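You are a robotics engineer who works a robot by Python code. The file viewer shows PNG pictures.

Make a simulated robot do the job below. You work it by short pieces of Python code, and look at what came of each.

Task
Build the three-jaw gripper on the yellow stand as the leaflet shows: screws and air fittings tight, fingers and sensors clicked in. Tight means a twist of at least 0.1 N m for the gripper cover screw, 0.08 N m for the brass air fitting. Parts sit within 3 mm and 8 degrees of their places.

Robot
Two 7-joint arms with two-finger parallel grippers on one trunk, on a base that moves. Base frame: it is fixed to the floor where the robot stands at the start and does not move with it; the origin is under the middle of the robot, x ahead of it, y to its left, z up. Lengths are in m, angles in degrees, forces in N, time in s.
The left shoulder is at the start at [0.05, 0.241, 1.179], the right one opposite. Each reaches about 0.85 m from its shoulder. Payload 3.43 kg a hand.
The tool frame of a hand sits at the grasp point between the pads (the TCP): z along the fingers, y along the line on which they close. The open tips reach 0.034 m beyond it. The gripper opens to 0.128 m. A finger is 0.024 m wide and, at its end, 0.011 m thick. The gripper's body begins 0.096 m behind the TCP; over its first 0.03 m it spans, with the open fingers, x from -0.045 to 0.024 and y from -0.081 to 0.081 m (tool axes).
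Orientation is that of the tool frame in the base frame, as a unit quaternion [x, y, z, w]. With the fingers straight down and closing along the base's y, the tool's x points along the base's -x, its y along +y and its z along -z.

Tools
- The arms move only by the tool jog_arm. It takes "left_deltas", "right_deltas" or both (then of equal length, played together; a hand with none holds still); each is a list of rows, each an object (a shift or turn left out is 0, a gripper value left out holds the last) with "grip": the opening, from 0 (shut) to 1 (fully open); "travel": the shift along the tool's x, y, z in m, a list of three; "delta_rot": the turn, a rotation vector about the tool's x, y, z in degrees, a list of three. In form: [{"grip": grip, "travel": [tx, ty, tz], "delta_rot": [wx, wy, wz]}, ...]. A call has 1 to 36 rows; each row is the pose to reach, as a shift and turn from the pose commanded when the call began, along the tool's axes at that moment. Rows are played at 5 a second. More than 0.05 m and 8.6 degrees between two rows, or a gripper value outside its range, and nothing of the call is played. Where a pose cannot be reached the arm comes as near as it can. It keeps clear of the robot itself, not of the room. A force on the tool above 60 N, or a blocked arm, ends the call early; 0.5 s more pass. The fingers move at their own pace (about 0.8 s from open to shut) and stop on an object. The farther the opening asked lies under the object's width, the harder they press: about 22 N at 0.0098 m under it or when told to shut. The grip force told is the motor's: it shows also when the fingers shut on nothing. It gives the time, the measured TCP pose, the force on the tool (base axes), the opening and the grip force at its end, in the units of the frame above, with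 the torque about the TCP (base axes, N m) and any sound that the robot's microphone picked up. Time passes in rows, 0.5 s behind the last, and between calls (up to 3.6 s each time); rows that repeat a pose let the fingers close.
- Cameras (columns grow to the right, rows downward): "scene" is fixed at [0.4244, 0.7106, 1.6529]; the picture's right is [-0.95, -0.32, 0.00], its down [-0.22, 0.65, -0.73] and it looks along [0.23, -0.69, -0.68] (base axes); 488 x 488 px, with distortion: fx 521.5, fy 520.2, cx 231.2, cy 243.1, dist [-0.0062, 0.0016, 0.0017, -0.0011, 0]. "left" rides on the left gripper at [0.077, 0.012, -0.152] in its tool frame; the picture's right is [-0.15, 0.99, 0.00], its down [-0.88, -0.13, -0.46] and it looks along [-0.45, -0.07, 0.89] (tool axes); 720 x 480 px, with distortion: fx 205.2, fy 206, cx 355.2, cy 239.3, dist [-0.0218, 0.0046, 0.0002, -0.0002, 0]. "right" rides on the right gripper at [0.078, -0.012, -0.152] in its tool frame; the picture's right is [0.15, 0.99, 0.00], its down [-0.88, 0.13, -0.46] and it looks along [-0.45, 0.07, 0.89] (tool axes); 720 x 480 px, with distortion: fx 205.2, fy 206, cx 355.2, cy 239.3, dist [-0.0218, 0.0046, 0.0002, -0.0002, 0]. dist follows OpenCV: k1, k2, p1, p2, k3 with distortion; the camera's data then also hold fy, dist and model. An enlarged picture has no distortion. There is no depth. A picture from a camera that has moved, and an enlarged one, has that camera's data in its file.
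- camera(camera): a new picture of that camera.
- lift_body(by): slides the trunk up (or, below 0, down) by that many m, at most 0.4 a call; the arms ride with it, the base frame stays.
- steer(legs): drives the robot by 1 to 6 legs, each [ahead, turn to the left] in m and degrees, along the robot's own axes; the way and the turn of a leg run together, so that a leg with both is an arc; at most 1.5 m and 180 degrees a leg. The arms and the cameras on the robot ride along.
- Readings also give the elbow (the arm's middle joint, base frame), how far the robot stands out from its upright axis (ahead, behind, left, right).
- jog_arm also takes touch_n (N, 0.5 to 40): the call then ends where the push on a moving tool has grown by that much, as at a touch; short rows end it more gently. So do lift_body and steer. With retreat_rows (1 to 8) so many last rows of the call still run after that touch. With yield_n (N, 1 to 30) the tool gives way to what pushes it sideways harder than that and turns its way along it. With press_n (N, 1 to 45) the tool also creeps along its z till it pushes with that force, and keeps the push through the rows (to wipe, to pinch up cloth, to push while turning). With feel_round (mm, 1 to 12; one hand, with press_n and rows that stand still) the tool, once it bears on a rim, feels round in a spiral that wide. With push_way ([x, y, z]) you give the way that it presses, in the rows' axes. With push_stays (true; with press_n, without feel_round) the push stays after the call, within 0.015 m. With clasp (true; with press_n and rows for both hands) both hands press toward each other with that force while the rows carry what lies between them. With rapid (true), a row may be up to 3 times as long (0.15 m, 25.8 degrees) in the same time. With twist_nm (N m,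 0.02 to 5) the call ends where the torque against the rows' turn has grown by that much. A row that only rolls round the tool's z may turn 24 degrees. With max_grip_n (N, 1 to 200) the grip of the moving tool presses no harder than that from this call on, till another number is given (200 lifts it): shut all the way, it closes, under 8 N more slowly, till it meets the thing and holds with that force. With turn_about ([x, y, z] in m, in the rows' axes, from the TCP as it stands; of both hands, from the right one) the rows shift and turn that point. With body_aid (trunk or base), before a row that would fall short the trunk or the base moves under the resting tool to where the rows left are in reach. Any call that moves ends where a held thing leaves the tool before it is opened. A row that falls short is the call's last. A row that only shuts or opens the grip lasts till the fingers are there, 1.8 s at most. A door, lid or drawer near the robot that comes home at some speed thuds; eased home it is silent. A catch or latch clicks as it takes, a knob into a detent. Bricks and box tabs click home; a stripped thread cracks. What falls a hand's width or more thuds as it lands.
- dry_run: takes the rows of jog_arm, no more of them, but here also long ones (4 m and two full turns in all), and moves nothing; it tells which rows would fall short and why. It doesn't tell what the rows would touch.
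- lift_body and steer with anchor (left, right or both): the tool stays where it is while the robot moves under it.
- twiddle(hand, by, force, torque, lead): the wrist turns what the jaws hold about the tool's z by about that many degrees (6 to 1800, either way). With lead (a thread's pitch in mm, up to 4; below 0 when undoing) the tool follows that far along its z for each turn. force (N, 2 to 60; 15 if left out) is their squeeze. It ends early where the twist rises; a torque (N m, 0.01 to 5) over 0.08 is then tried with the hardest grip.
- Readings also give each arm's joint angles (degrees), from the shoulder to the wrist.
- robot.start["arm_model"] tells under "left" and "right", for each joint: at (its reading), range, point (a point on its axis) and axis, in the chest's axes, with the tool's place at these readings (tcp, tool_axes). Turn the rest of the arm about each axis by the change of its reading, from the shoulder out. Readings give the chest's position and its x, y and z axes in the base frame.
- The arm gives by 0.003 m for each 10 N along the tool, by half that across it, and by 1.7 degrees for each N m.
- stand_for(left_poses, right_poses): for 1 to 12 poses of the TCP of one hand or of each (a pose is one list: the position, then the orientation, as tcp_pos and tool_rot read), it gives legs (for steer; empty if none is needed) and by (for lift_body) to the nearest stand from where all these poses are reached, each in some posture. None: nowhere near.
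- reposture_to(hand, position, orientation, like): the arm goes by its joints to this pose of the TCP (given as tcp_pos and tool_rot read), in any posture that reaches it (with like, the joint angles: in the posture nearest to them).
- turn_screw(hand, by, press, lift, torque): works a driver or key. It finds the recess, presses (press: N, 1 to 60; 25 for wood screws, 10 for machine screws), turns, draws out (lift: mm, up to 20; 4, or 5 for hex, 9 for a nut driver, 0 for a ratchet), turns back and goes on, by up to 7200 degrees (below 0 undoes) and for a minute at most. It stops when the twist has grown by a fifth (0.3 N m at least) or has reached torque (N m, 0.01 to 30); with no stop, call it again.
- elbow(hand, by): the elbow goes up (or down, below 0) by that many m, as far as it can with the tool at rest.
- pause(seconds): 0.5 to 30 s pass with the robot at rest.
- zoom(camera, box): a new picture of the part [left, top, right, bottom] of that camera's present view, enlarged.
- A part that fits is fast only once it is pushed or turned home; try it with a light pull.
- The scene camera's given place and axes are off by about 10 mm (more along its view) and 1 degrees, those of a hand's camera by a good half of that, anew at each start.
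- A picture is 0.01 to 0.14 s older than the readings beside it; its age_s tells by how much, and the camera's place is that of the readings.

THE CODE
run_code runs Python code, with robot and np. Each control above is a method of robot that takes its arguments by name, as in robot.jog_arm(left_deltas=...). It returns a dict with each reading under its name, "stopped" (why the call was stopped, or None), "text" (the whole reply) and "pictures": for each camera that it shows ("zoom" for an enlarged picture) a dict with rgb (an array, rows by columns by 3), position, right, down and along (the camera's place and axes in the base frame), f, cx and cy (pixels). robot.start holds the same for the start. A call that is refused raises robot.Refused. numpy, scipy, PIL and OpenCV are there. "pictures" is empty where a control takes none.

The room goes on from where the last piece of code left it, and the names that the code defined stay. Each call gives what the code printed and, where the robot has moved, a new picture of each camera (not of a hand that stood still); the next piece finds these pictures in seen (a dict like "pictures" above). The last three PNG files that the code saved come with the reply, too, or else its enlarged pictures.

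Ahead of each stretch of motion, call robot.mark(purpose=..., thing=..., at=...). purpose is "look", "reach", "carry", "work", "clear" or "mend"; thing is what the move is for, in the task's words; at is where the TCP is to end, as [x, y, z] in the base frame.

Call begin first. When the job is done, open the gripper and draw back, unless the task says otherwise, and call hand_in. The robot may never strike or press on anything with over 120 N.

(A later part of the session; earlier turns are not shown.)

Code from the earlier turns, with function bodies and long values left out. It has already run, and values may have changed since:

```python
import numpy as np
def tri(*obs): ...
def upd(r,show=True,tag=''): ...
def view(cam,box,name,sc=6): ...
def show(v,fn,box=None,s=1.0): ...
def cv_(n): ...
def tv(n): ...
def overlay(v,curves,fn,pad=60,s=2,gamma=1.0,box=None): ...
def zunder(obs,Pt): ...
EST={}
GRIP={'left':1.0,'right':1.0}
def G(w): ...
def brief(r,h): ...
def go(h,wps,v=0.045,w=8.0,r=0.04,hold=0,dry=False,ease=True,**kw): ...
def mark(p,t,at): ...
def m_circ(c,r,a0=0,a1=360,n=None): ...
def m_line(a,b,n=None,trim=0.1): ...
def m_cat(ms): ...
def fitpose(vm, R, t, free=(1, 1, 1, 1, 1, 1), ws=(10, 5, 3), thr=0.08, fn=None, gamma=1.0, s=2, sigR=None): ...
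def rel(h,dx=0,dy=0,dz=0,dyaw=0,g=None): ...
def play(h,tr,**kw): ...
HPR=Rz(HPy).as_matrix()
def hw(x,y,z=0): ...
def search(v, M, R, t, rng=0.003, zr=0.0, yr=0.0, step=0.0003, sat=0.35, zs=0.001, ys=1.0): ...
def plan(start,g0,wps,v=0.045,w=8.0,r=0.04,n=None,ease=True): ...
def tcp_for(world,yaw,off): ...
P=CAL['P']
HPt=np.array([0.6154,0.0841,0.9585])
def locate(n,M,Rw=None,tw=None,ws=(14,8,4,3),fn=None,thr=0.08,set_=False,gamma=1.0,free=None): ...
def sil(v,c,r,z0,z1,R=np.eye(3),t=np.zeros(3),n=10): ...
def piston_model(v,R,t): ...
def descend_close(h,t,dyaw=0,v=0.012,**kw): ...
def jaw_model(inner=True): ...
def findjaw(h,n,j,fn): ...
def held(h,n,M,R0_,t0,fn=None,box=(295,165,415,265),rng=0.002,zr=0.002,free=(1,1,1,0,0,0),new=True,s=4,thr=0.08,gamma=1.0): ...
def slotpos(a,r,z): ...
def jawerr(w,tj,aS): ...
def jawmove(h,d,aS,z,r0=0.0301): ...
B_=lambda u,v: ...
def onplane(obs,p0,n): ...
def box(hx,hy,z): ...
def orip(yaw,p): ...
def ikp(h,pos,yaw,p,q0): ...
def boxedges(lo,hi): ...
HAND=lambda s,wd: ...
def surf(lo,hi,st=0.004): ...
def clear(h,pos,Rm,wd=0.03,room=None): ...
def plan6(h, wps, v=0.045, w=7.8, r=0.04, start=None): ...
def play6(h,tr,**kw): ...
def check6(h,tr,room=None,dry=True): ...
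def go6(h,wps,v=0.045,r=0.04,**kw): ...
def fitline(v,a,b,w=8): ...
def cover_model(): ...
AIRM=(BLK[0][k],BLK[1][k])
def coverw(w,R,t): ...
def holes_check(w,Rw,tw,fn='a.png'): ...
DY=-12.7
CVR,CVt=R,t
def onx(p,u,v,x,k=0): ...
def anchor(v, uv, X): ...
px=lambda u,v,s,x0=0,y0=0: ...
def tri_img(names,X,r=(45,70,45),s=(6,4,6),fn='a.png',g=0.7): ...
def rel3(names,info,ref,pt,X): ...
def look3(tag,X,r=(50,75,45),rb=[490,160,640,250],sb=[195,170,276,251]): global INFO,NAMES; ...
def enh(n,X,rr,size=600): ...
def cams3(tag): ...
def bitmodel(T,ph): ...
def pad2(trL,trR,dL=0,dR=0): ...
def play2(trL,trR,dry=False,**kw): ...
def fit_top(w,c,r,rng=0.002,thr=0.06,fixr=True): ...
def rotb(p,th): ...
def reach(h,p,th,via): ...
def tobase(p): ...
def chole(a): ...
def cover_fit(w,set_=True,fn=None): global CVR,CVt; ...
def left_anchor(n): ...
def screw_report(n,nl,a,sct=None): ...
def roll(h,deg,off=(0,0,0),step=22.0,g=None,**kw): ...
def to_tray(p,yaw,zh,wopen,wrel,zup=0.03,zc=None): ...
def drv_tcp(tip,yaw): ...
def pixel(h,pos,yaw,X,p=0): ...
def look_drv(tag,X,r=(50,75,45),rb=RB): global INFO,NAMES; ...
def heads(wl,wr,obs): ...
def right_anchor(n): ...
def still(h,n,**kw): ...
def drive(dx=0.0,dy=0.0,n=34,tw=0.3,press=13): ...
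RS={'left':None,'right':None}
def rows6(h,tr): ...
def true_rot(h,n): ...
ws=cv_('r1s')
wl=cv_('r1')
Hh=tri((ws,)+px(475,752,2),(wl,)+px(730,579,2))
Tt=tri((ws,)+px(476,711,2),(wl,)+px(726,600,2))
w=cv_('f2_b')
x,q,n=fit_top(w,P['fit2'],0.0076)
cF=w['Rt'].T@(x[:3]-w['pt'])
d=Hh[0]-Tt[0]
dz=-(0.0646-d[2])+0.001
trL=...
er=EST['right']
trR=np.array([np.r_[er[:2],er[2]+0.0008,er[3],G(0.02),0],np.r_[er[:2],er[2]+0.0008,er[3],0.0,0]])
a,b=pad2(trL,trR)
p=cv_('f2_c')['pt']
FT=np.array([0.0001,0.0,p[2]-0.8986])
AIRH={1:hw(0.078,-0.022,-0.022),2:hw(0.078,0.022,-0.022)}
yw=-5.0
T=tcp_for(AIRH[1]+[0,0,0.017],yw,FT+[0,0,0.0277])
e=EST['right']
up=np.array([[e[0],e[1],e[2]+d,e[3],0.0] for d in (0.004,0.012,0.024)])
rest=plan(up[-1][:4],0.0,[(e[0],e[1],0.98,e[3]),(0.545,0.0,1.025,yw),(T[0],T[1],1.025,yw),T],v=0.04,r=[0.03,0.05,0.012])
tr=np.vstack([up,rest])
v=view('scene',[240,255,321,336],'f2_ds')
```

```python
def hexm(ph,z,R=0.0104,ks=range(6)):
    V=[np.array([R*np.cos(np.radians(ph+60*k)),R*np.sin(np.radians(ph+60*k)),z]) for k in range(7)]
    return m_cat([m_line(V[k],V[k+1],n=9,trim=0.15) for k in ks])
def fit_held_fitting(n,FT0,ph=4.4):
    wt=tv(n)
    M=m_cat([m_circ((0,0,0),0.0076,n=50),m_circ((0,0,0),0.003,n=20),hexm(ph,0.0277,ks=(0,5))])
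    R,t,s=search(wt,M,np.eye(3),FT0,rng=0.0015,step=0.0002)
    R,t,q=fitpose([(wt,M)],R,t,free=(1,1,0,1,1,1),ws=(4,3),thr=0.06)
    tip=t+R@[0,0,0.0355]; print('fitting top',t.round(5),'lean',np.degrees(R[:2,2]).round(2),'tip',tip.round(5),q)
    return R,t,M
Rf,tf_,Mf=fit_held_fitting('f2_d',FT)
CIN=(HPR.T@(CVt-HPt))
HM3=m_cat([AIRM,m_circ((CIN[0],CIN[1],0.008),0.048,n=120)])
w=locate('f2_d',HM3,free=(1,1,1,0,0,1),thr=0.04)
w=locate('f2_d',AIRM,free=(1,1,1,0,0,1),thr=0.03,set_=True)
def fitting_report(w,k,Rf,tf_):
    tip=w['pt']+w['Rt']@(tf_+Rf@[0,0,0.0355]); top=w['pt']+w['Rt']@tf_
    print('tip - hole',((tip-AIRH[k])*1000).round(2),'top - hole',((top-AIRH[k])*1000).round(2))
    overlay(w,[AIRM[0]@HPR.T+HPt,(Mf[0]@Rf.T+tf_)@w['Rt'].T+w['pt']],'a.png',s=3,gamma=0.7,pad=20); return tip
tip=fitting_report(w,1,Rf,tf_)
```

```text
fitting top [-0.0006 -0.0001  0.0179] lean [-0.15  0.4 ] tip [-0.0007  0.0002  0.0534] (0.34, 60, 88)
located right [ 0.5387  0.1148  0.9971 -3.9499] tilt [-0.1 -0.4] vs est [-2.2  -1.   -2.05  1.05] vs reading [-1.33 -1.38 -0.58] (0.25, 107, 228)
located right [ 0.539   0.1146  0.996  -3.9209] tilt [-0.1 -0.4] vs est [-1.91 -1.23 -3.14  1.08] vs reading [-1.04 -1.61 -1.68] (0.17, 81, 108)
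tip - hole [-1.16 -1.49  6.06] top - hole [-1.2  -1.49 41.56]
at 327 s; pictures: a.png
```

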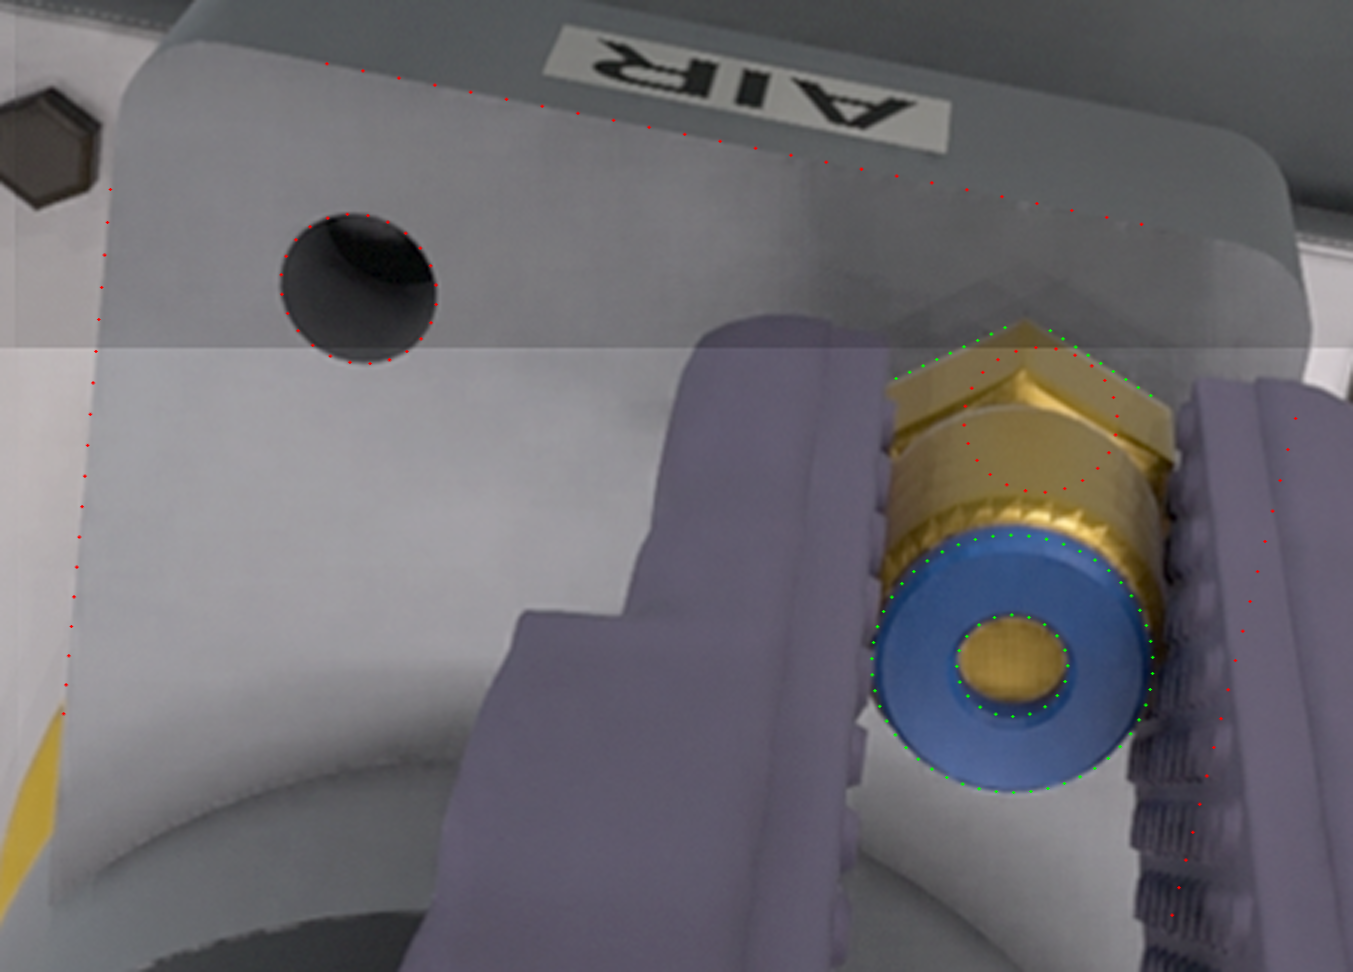

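```python
EST['right'][3]=-4.6
r=go('right',[rel('right',0.0013,0.0014,-0.0048)],v=0.003)
v=view('right',[290,170,420,290],'f2_e')
w=locate('f2_e',HM3,free=(1,1,1,0,0,1),thr=0.04,set_=True); EST['right'][3]=-4.6
tip=fitting_report(w,1,Rf,tf_)
```

```text
t 327.6 | stopped: None
  right tcp [0.5405, 0.1177, 0.9929] yaw -4.59 tilt [-0.24 -0.33] est [ 0.5403  0.116   0.9912 -4.6   ] F [0.2, 0.1, -0.6] T [0.03, -0.03, 0.01] w 0.0159 gf 22.3 q [96.1, -14.3, -85.4, 92.4, -83.8, 93.2, -69.9]
  >> right joints allow a turn about the tool's z of: [240.0, -100.0]
located right [ 0.5403  0.1161  0.993  -3.9569] tilt [-0.07 -0.37] vs est [-0.01  0.08  1.83  0.64] vs reading [-0.2  -2.46  0.23] (0.21, 104, 228)
tip - hole [0.15 0.01 3.09] top - hole [ 0.09 -0.   38.59]
at 328 s; pictures: scene, right, a.png
```

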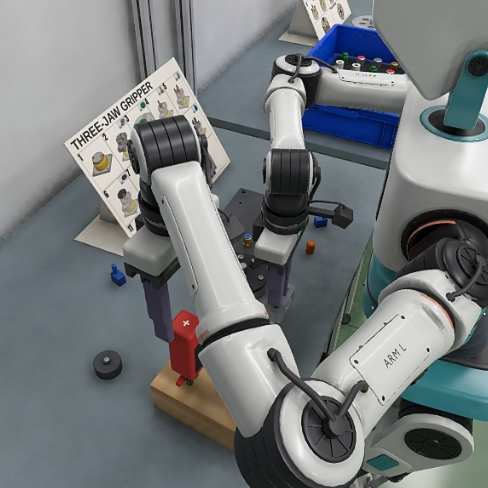

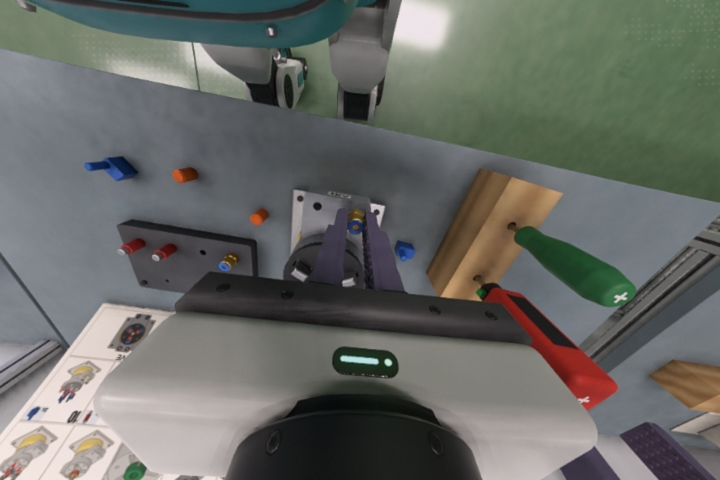

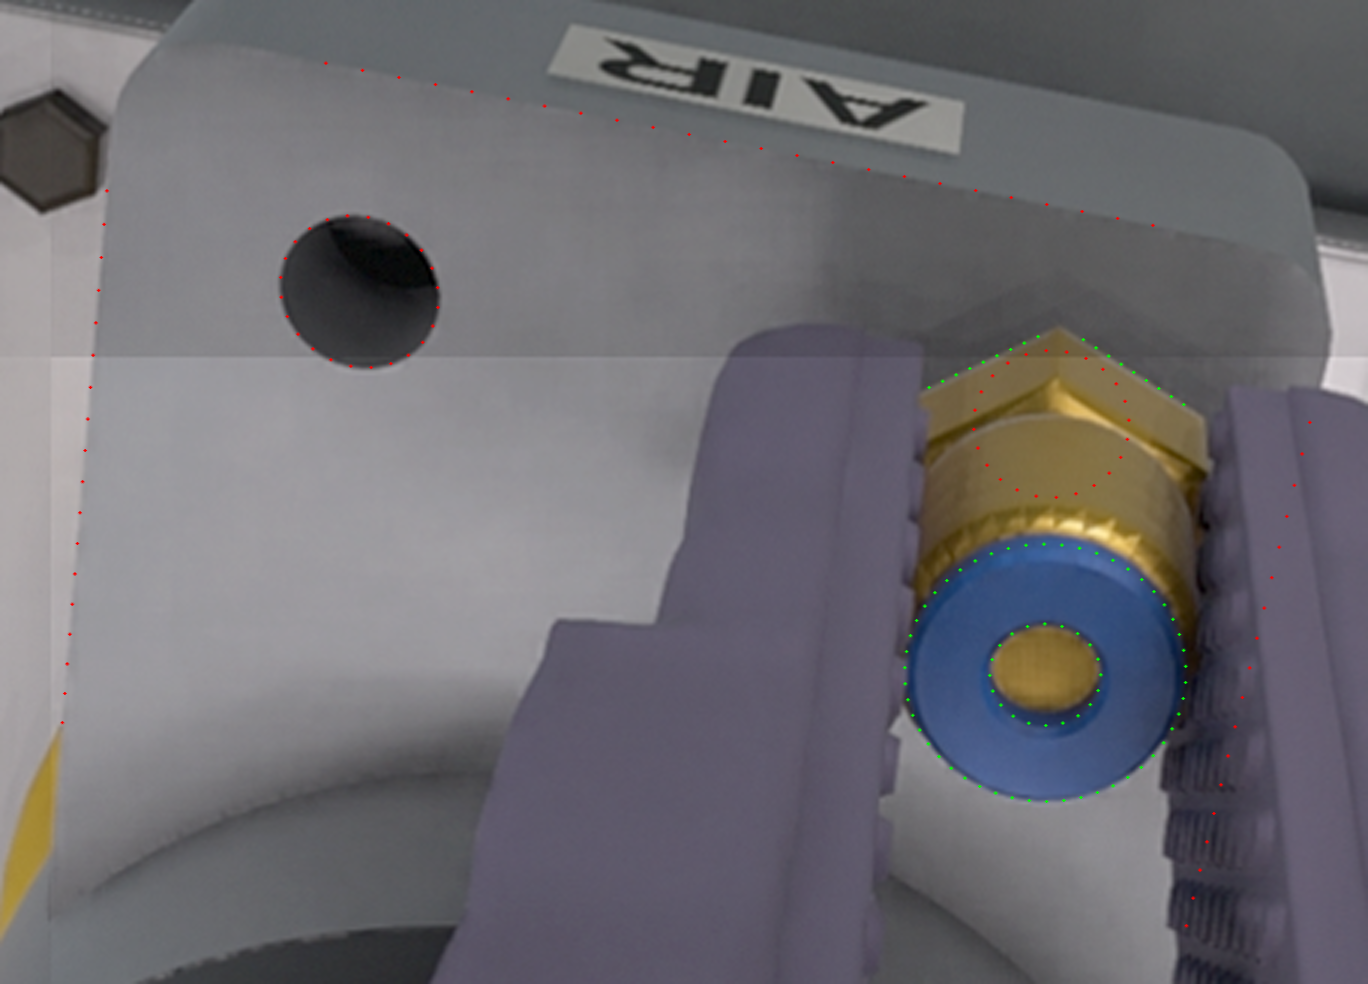

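```python
r=go('right',[rel('right',0,0,-0.011)],v=0.0014,touch_n=3)
v=view('right',[290,170,420,290],'f2_f')
w=locate('f2_f',HM3,free=(1,1,1,0,0,1),thr=0.04,set_=True); EST['right'][3]=-4.6
Rf,tf_,Mf=fit_held_fitting('f2_f',tf_)
tip=fitting_report(w,1,Rf,tf_)
```

```text
t 329.5 | stopped: stopped in row 7 (right hand): the force on the tool changed by as much as was asked; the commanded pose now lies on the row's line, as far along as the tool got
  right tcp [0.5407, 0.116, 0.9843] yaw -4.59 tilt [-0.13 -0.45] est [ 0.5403  0.116   0.9843 -4.6   ] F [-0.8, 0.0, 0.4] T [0.0, 0.01, 0.02] w 0.016 gf 22.8 q [95.4, -14.1, -86.2, 92.9, -84.4, 92.5, -69.8]
  >> right joints allow a turn about the tool's z of: [240.0, -100.0]
  >> stopped in row 7 (right hand): the force on the tool changed by as much as was asked; the commanded pose now lies on the row's line, as far along as the tool got
located right [ 0.5403  0.1163  0.9854 -4.5079] tilt [-0.17 -0.49] vs est [-0.05  0.24  1.11  0.09] vs reading [-0.52 -0.65  0.05] (0.27, 103, 228)
fitting top [-0.0005 -0.0001  0.0179] lean [-0.27  0.51] tip [-0.0006  0.0002  0.0534] (0.23, 61, 88)
tip - hole [-0.06  0.17 -4.51] top - hole [-0.14  0.17 30.99]
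at 329 s; pictures: scene, right, a.png
```

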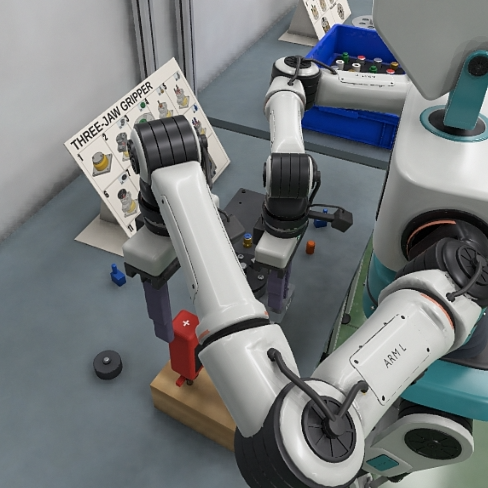

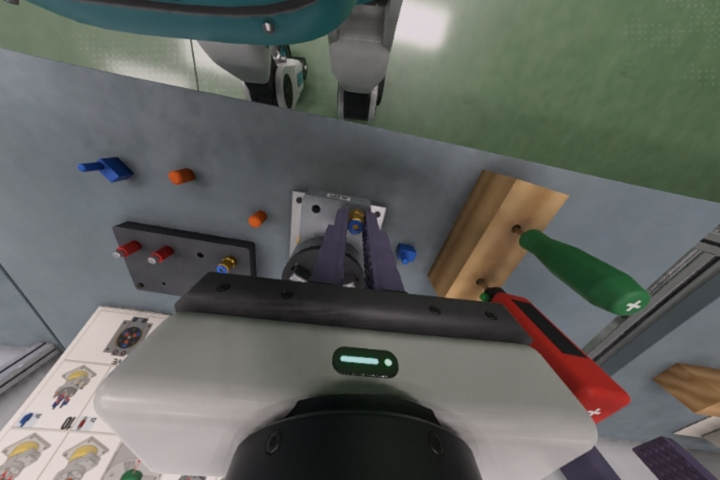

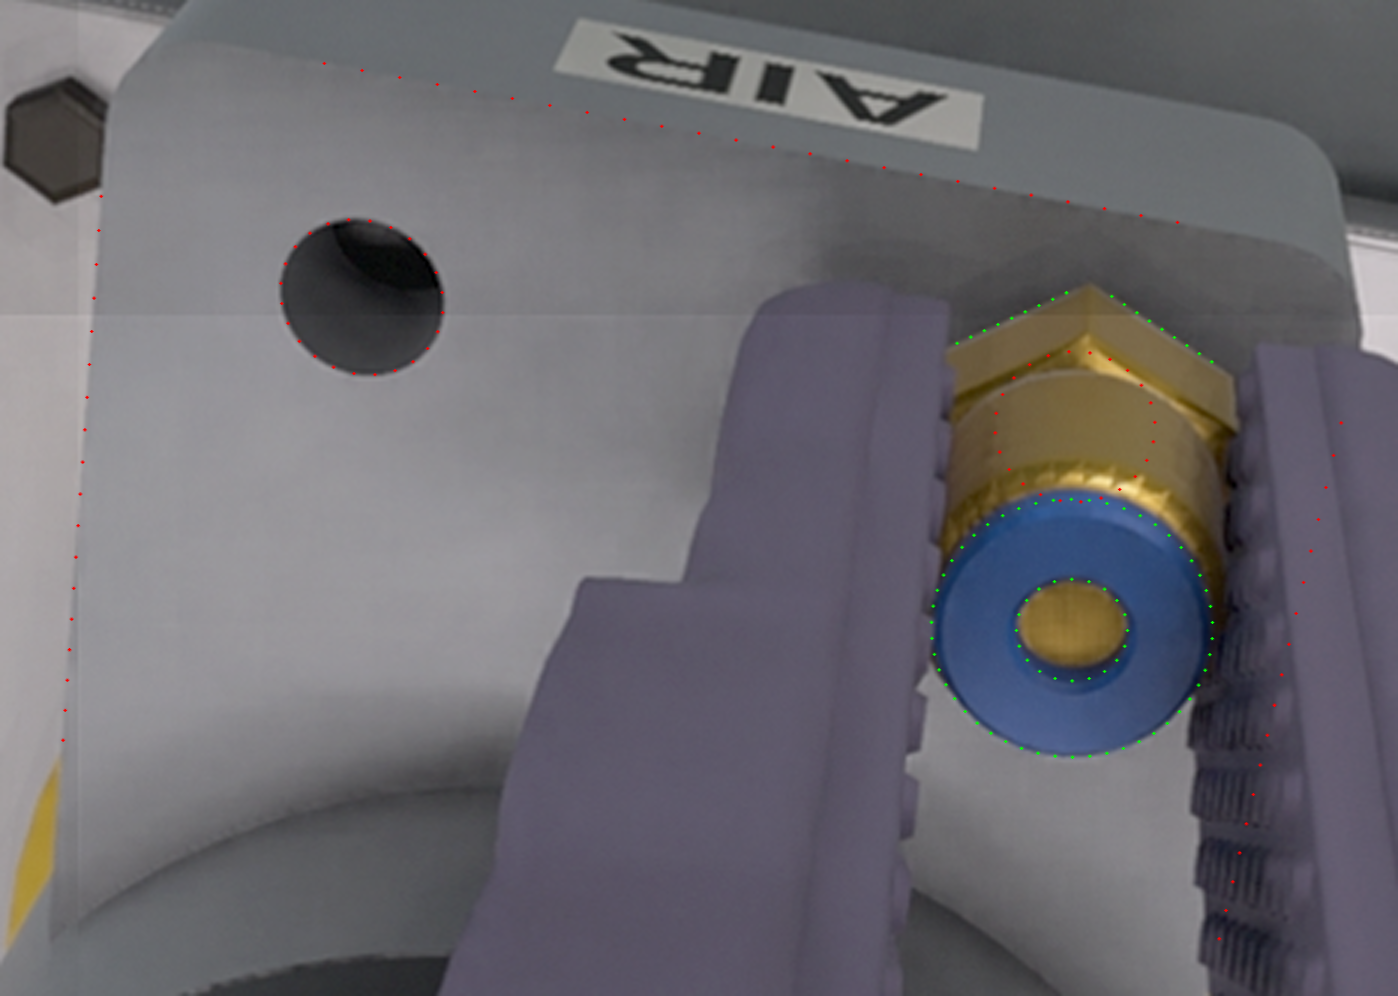

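```python
mark('work','brass air fitting',(0.5405,0.116,0.982))
r=robot.twiddle(hand='right',by=1620,force=15,torque=0.16,lead=1.0); upd(r,False); brief(r,'right')
v=view('right',[280,150,430,290],'f2_g'); show(v,'a.png',s=1.5)
v=view('scene',[240,255,321,336],'f2_gs'); show(v,'c.png',s=2)
```

```text
t 395.8 | stopped: the twist at the wrist rose to the torque asked for
  right tcp [0.5412, 0.1169, 0.9836] yaw 164.37 tilt [-0.13 -0.1 ] est [ 0.5403  0.1163  0.9854 -4.6   ] F [0.4, 0.3, -0.5] T [-0.03, 0.04, 0.0] w 0.0259 gf 0.1 q [107.8, -14.2, -95.4, 93.0, -72.8, 79.8, 118.8]
  >> fingers rolled: 1080.0
  >> strokes: 8
  >> stopped: the twist at the wrist rose to the torque asked for
at 396 s; pictures: scene, right, a.png, c.png
```

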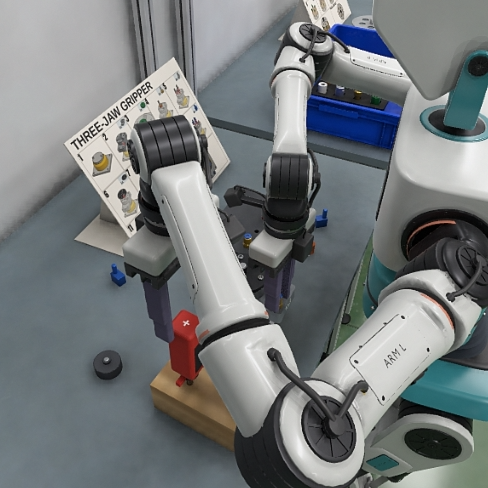

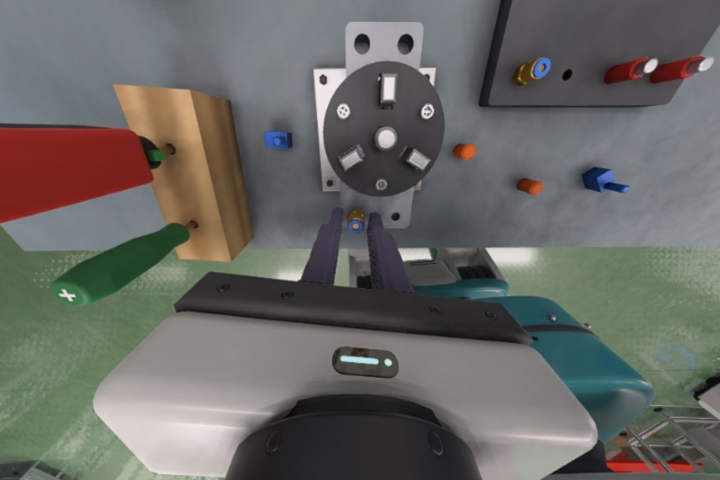

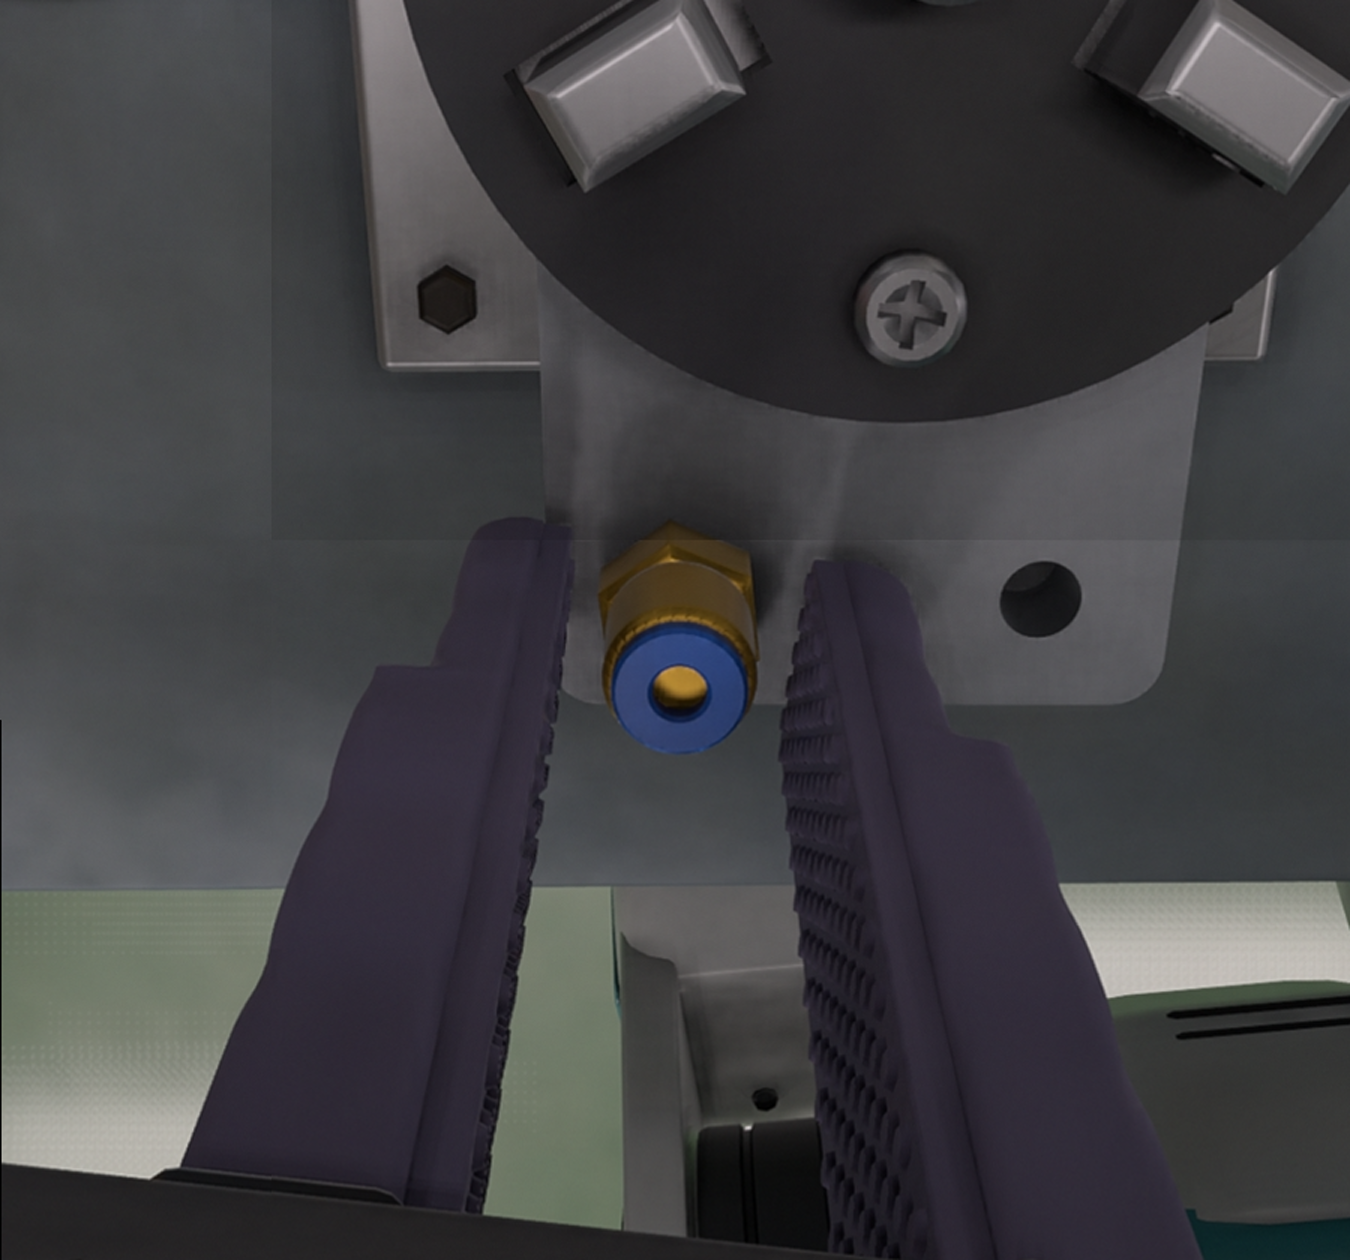

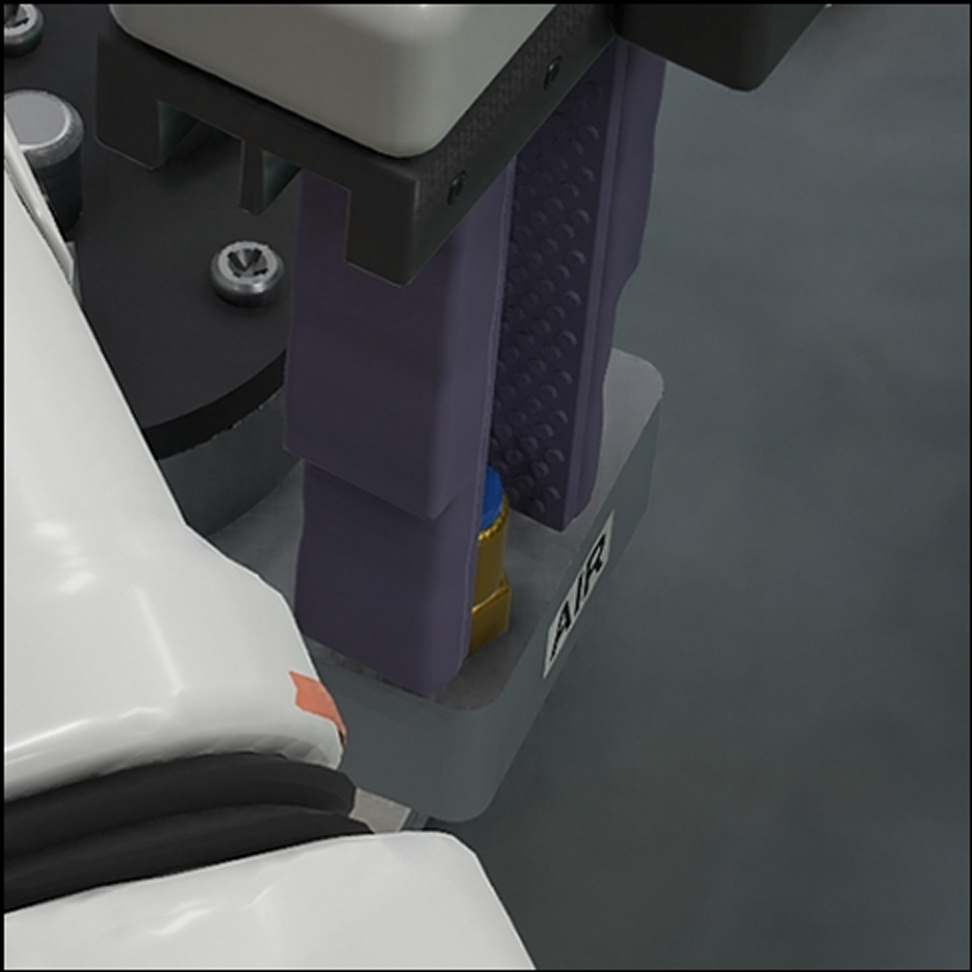

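```python
EST['right']=np.r_[cv_('f2_g')['pt'],-195.6]; GRIP['right']=G(0.0259); true_rot('right','f2_g')
f1=P['fit1']; e=EST['right']
tr=plan6('right',[rel('right',dz=0.04)+(G(0.026),0),(0.56,0.02,1.03,-160,G(0.03),0),(0.635,-0.06,1.0,-115,G(0.032),0),(f1[0],f1[1],0.965,-100,G(0.032),0),(f1[0],f1[1],0.94,-100,G(0.032),0)],r=[0.012,0.04,0.03,0.01])
check6('right',tr); print(tr[:,:4].round(3))
```

```text
right start rot: yaw -195.67 tilt [-0.1  -0.15]
18 rows, clearance {'red': 112, 'bar': 151, 'green': 118, 'block': 142}
every row is in reach
[[   0.541    0.118    0.999 -195.667]
 [   0.543    0.111    1.023 -193.15 ]
 [   0.547    0.09     1.025 -185.435]
 [   0.551    0.069    1.027 -177.72 ]
 [   0.555    0.048    1.028 -170.005]
 [   0.562    0.029    1.027 -162.29 ]
 [   0.571    0.012    1.025 -154.575]
 [   0.582   -0.003    1.021 -146.86 ]
 [   0.595   -0.017    1.016 -139.145]
 [   0.608   -0.031    1.011 -131.43 ]
 [   0.62    -0.044    1.006 -123.715]
 [   0.633   -0.058    0.997 -116.   ]
 [   0.644   -0.07     0.984 -108.285]
 [   0.651   -0.078    0.972 -102.884]
 [   0.654   -0.082    0.956 -100.019]
 [   0.654   -0.082    0.946 -100.   ]
 [   0.654   -0.082    0.941 -100.   ]
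 [   0.654   -0.082    0.94  -100.   ]]
at 396 s; pictures: scene
```

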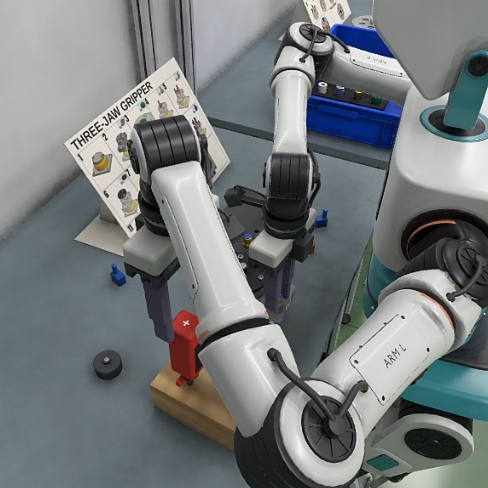

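```python
mark('reach','brass air fitting',(f1[0],f1[1],0.9165))
r=play6('right',tr); RS['right']=None
v=view('right',[300,160,420,255],'f1_a'); show(v,'a.png',s=1.5)
v=view('scene',[240,255,321,336],'f1_as'); show(v,'c.png',s=3)
w=cv_('f1_a'); x,q,n=fit_top(w,P['fit1'],0.0076); cF=w['Rt'].T@(x[:3]-w['pt']); print(w['pt'],x,cF,q)
```

```text
t 399.7 | stopped: None
  right tcp [0.6552, -0.0828, 0.9396] yaw -100.07 tilt [-0.32  0.03] est [   0.6545   -0.0818    0.94   -100.    ] F [-0.5, 0.4, 0.4] T [0.01, -0.02, 0.0] w 0.032 gf 0.0 q [93.0, 23.5, -93.9, 107.4, -87.9, 86.6, 2.2]
  >> right joints allow a turn about the tool's z of: [170.0, -170.0]
[ 0.6554 -0.0821  0.9396] [ 0.6546 -0.0819  0.8986  0.0076] [ 0.0001 -0.0005  0.041 ] 0.28
at 400 s; pictures: scene, right, a.png, c.png
```

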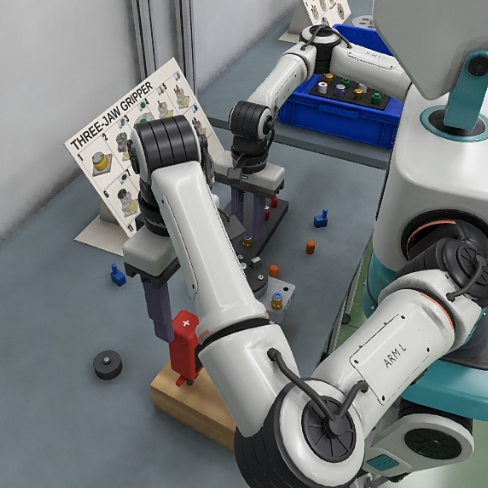

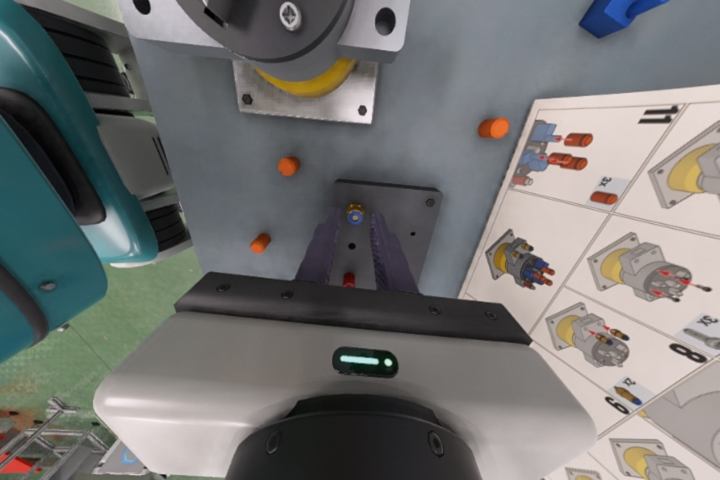

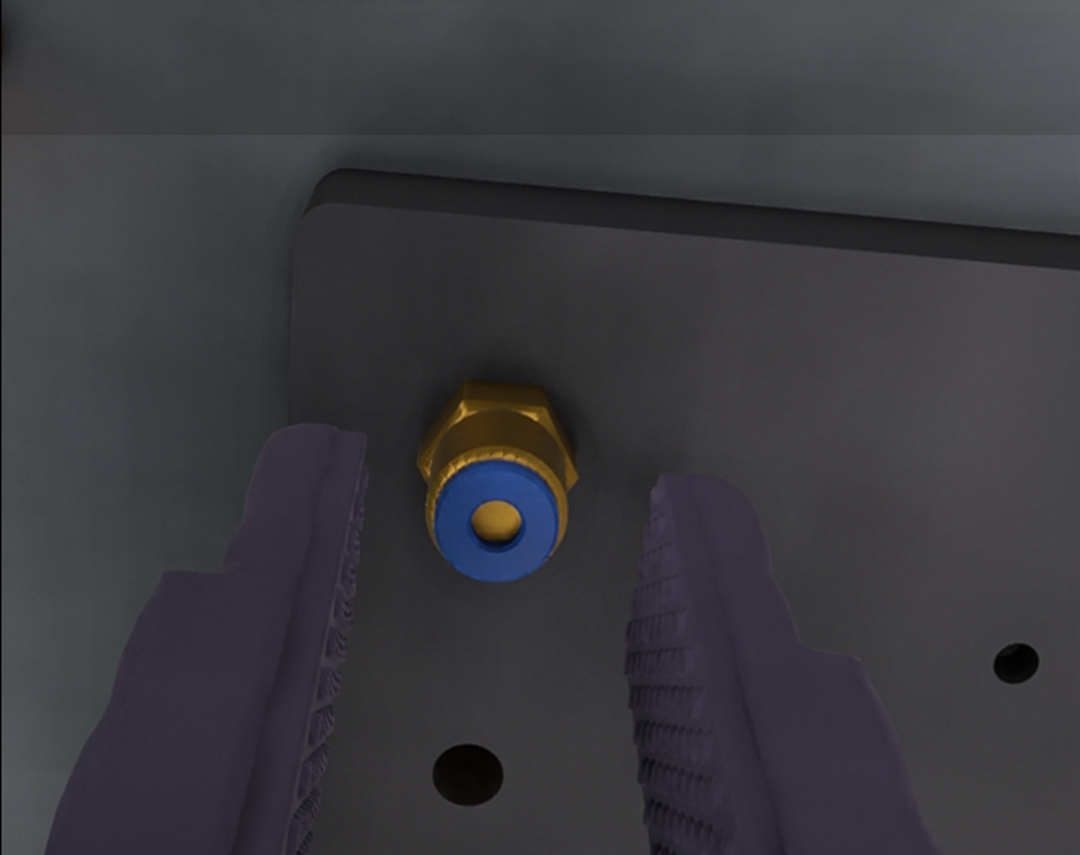

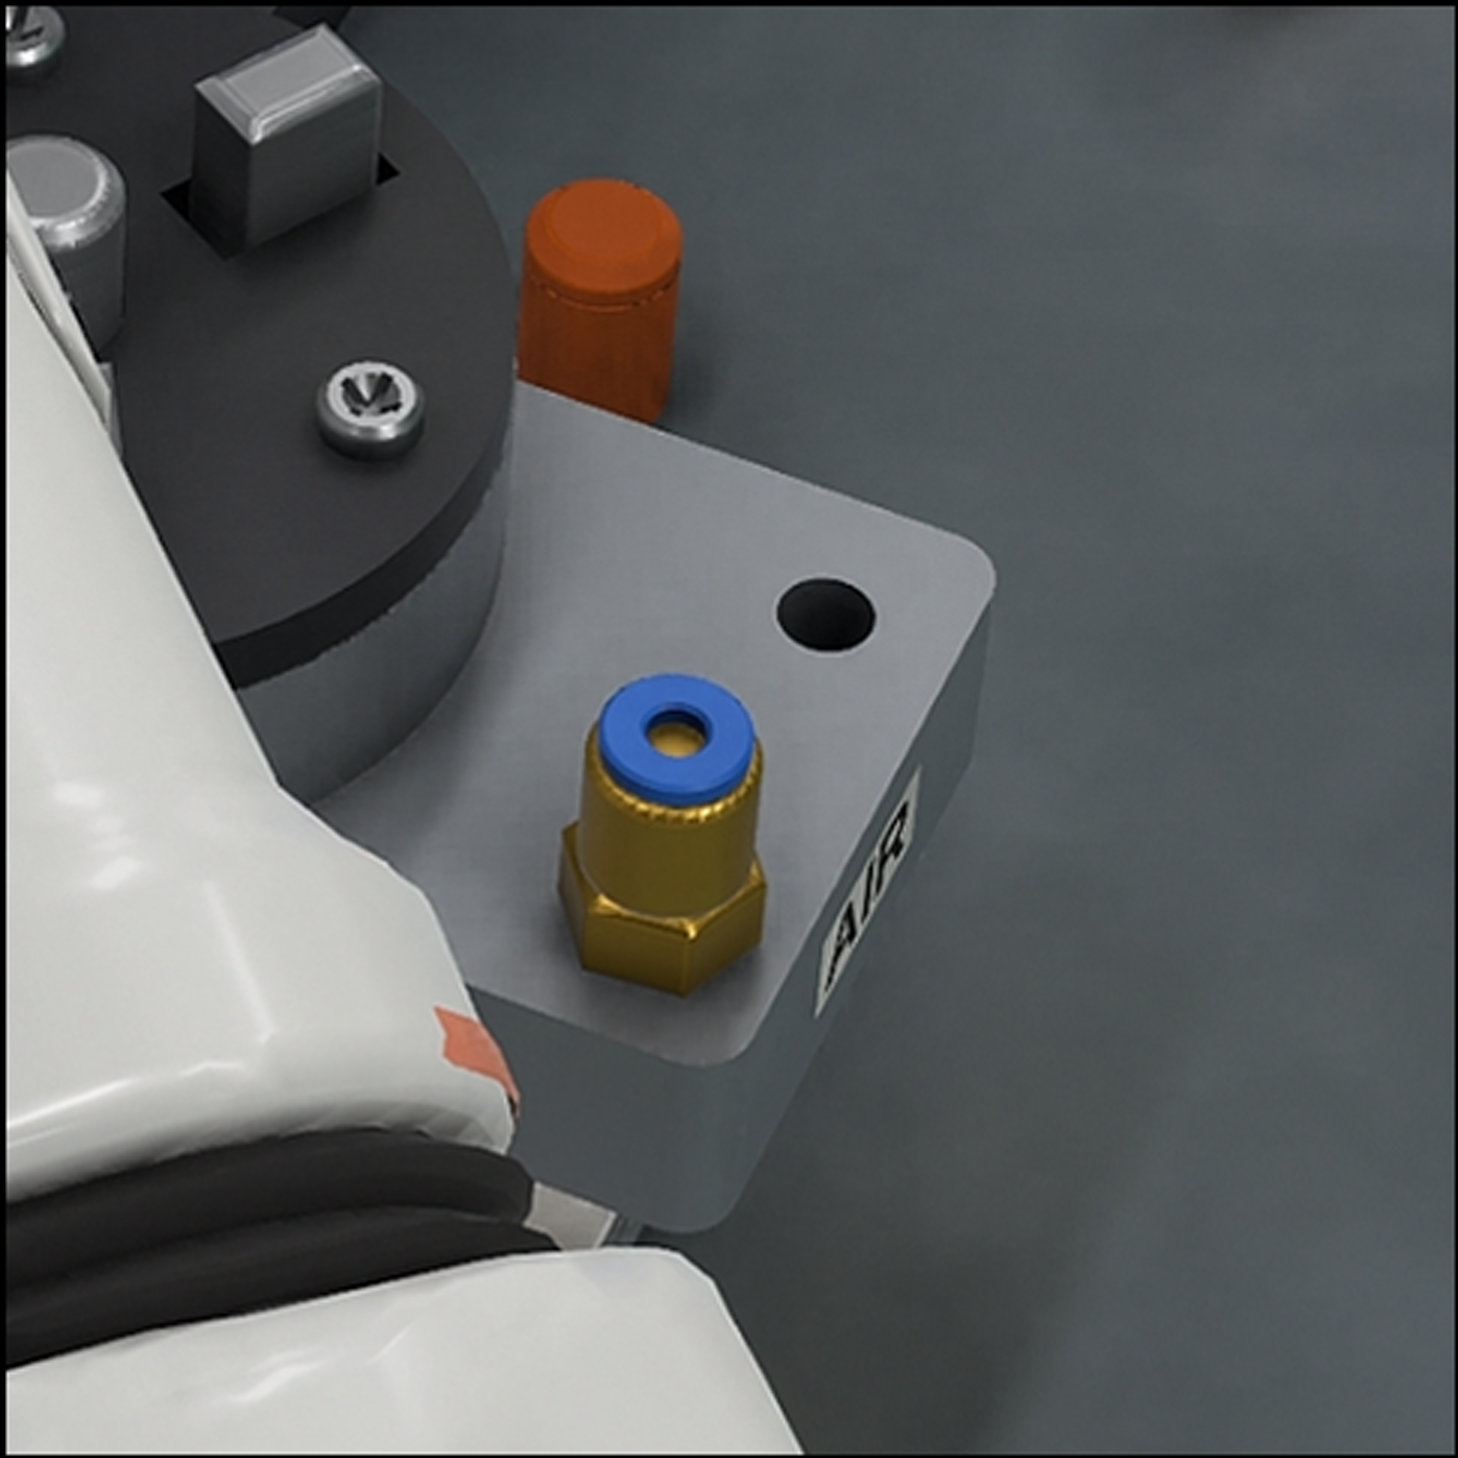

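```python
ws=anchor(cv_('f1_as'),[px(438,615,2),px(826,615,3)],[AIRH[1],AIRH[2]])
print('top above block',(zunder((ws,)+px(679,727,3),AIRH[1])-AIRH[1])*1000)
EST['right'][:3]=w['pt']
r=descend_close('right',(cF[0],cF[1],cF[2]-0.0185),v=0.008)
v=view('right',[300,175,420,255],'f1_c'); show(v,'c.png',s=2); p=cv_('f1_c')['pt']; print(p)
```

```text
f1_as residual px [[-2.6, 4.0], [-0.6, 2.6]]
top above block [-0.0357 -0.0066 28.8693]
t 401.5 | stopped: None
  right tcp [0.6542, -0.0829, 0.918] yaw -100.30 tilt [0.18 0.15] est [   0.6549   -0.0819    0.9171 -100.    ] F [-0.5, -1.2, 0.3] T [0.0, -0.03, 0.04] w 0.016 gf 22.0 q [91.0, 23.8, -95.6, 107.9, -90.9, 84.6, 2.7]
  >> right joints allow a turn about the tool's z of: [170.0, -170.0]
[ 0.6537 -0.0827  0.9179]
at 402 s; pictures: scene, right, c.png
```

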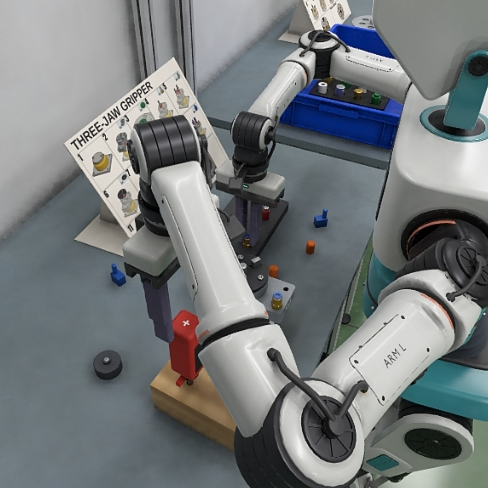

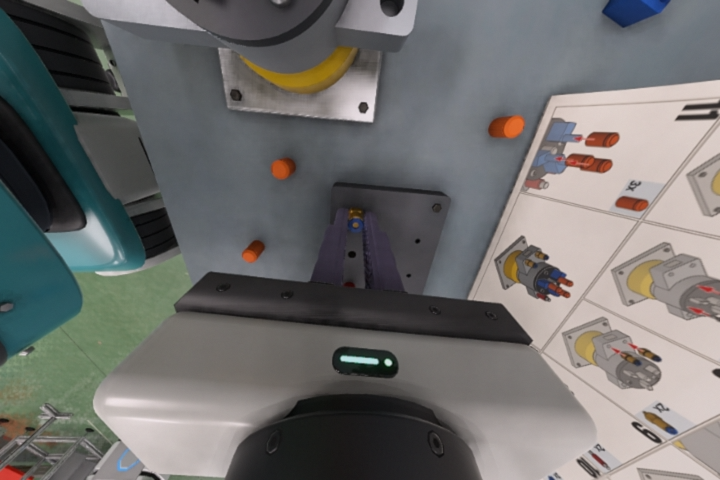

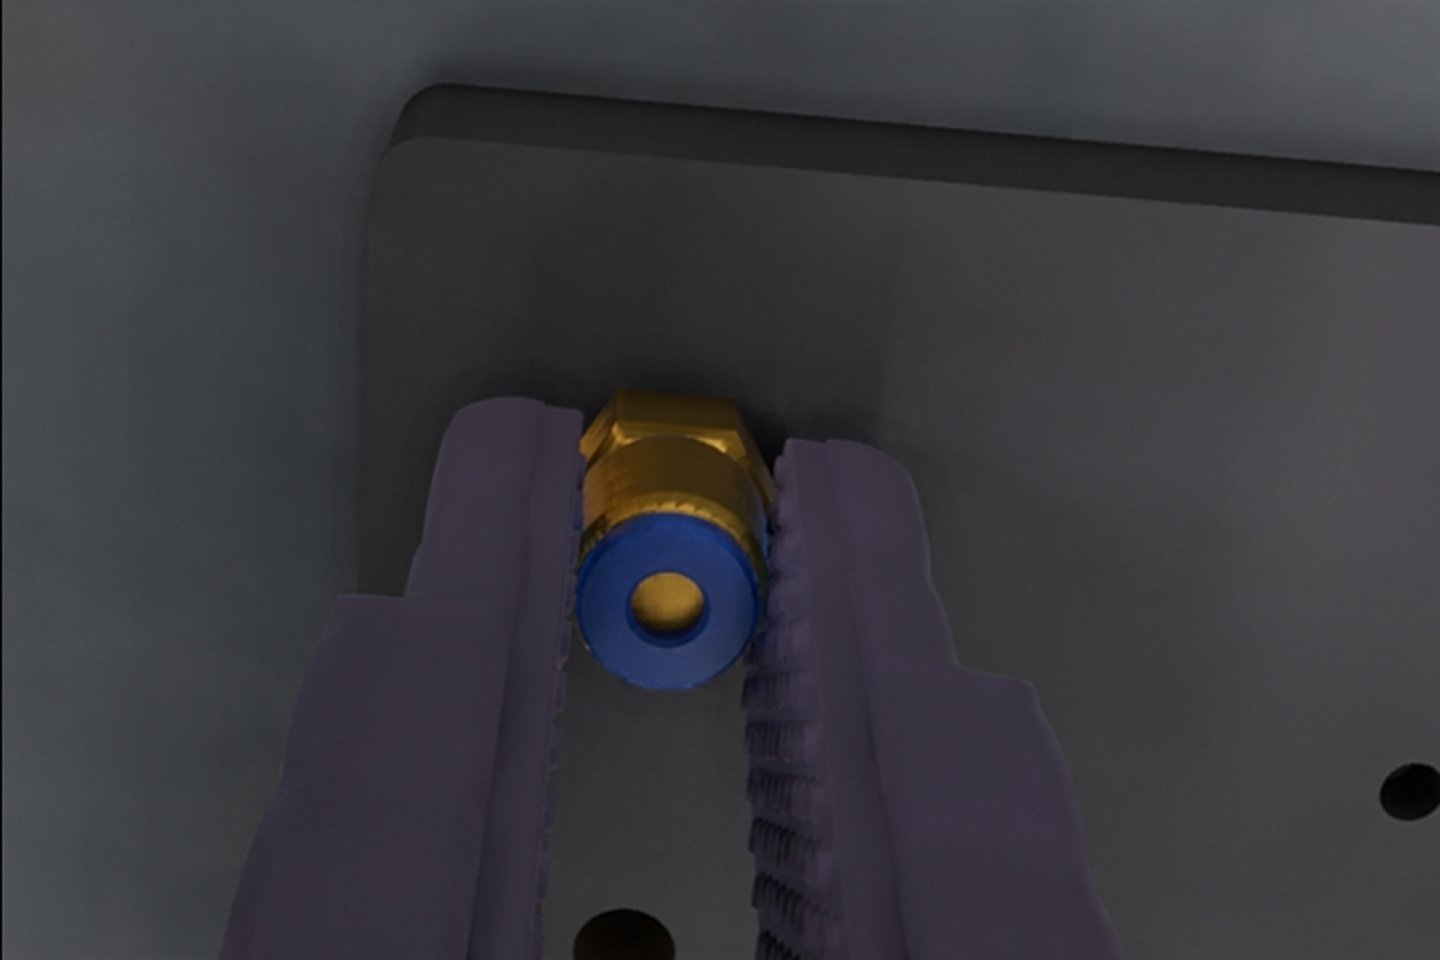

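```python
EST['right'][:3]=p
FT=np.array([0.0008,0.0001,p[2]-0.8986])
yw=-25.0; T=tcp_for(AIRH[2]+[0,0.0007,0.015],yw,FT+[0,0,0.0277])
mark('carry','brass air fitting',(T[0],T[1],0.985))
e=EST['right']
up=np.array([[e[0],e[1],e[2]+d,e[3],0.0] for d in (0.004,0.012,0.024)])
rest=plan(up[-1][:4],0.0,[(e[0],e[1],0.975,e[3]),(0.55,-0.005,1.015,-45),(T[0],T[1],1.015,yw),T],v=0.04,r=[0.03,0.05,0.01])
tr=np.vstack([up,rest]); print(tr[:,:4].round(3))
r=play('right',tr)
v=view('right',[290,160,430,290],'f1_d')
def fit_held_fitting(n,FT0,ph=4.4,ks=(0,5)):
    wt=tv(n)
    M=m_cat([m_circ((0,0,0),0.0076,n=50),m_circ((0,0,0),0.003,n=20),hexm(ph,0.0277,ks=ks)])
    R,t,s=search(wt,M,np.eye(3),FT0,rng=0.0015,step=0.0002)
    R,t,q=fitpose([(wt,M)],R,t,free=(1,1,0,1,1,1),ws=(4,3),thr=0.06)
    tip=t+R@[0,0,0.0355]; print('fitting top',t.round(5),'lean',np.degrees(R[:2,2]).round(2),'tip',tip.round(5),q)
    return R,t,M
Rf,tf_,Mf=fit_held_fitting('f1_d',FT,ph=-30-2.5,ks=(0,1,5))
w=locate('f1_d',HM3,free=(1,1,1,0,0,1),thr=0.04,set_=True); EST['right'][3]=yw
tip=fitting_report(w,2,Rf,tf_)
```

```text
[[   0.654   -0.083    0.922 -100.   ]
 [   0.654   -0.083    0.93  -100.   ]
 [   0.654   -0.083    0.942 -100.   ]
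 [   0.654   -0.083    0.955 -100.   ]
 [   0.646   -0.077    0.975  -96.058]
 [   0.632   -0.066    0.983  -88.343]
 [   0.617   -0.055    0.989  -80.628]
 [   0.603   -0.044    0.995  -72.913]
 [   0.588   -0.034    1.     -65.198]
 [   0.574   -0.022    1.006  -57.482]
 [   0.561   -0.007    1.01   -49.767]
 [   0.55     0.011    1.014  -42.052]
 [   0.542    0.036    1.015  -34.337]
 [   0.539    0.057    1.015  -28.936]
 [   0.536    0.071    1.012  -25.478]
 [   0.536    0.072    1.004  -25.   ]
 [   0.536    0.072    1.     -25.   ]
 [   0.536    0.072    0.999  -25.   ]]
t 405.3 | stopped: None
  right tcp [0.5355, 0.0716, 0.9996] yaw -25.18 tilt [-0.14 -0.09] est [  0.5359   0.0724   0.9985 -25.    ] F [0.8, 0.1, -1.0] T [-0.02, -0.05, 0.01] w 0.016 gf 21.8 q [97.8, -6.0, -85.3, 103.2, -81.4, 92.1, -46.6]
  >> right joints allow a turn about the tool's z of: [240.0, -120.0]
fitting top [ 0.0013 -0.0001  0.0193] lean [-1.21  0.1 ] tip [ 0.0006 -0.0001  0.0548] (0.58, 70, 97)
located right [  0.5357   0.0708   0.9988 -24.7477] tilt [-0.01 -0.21] vs est [-0.19 -1.66  0.22  0.25] vs reading [-0.03 -1.51 -0.34] (0.32, 125, 228)
tip - hole [-0.07 -1.44  7.43] top - hole [-0.77 -1.05 42.92]
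at 405 s; pictures: scene, right, a.png
```

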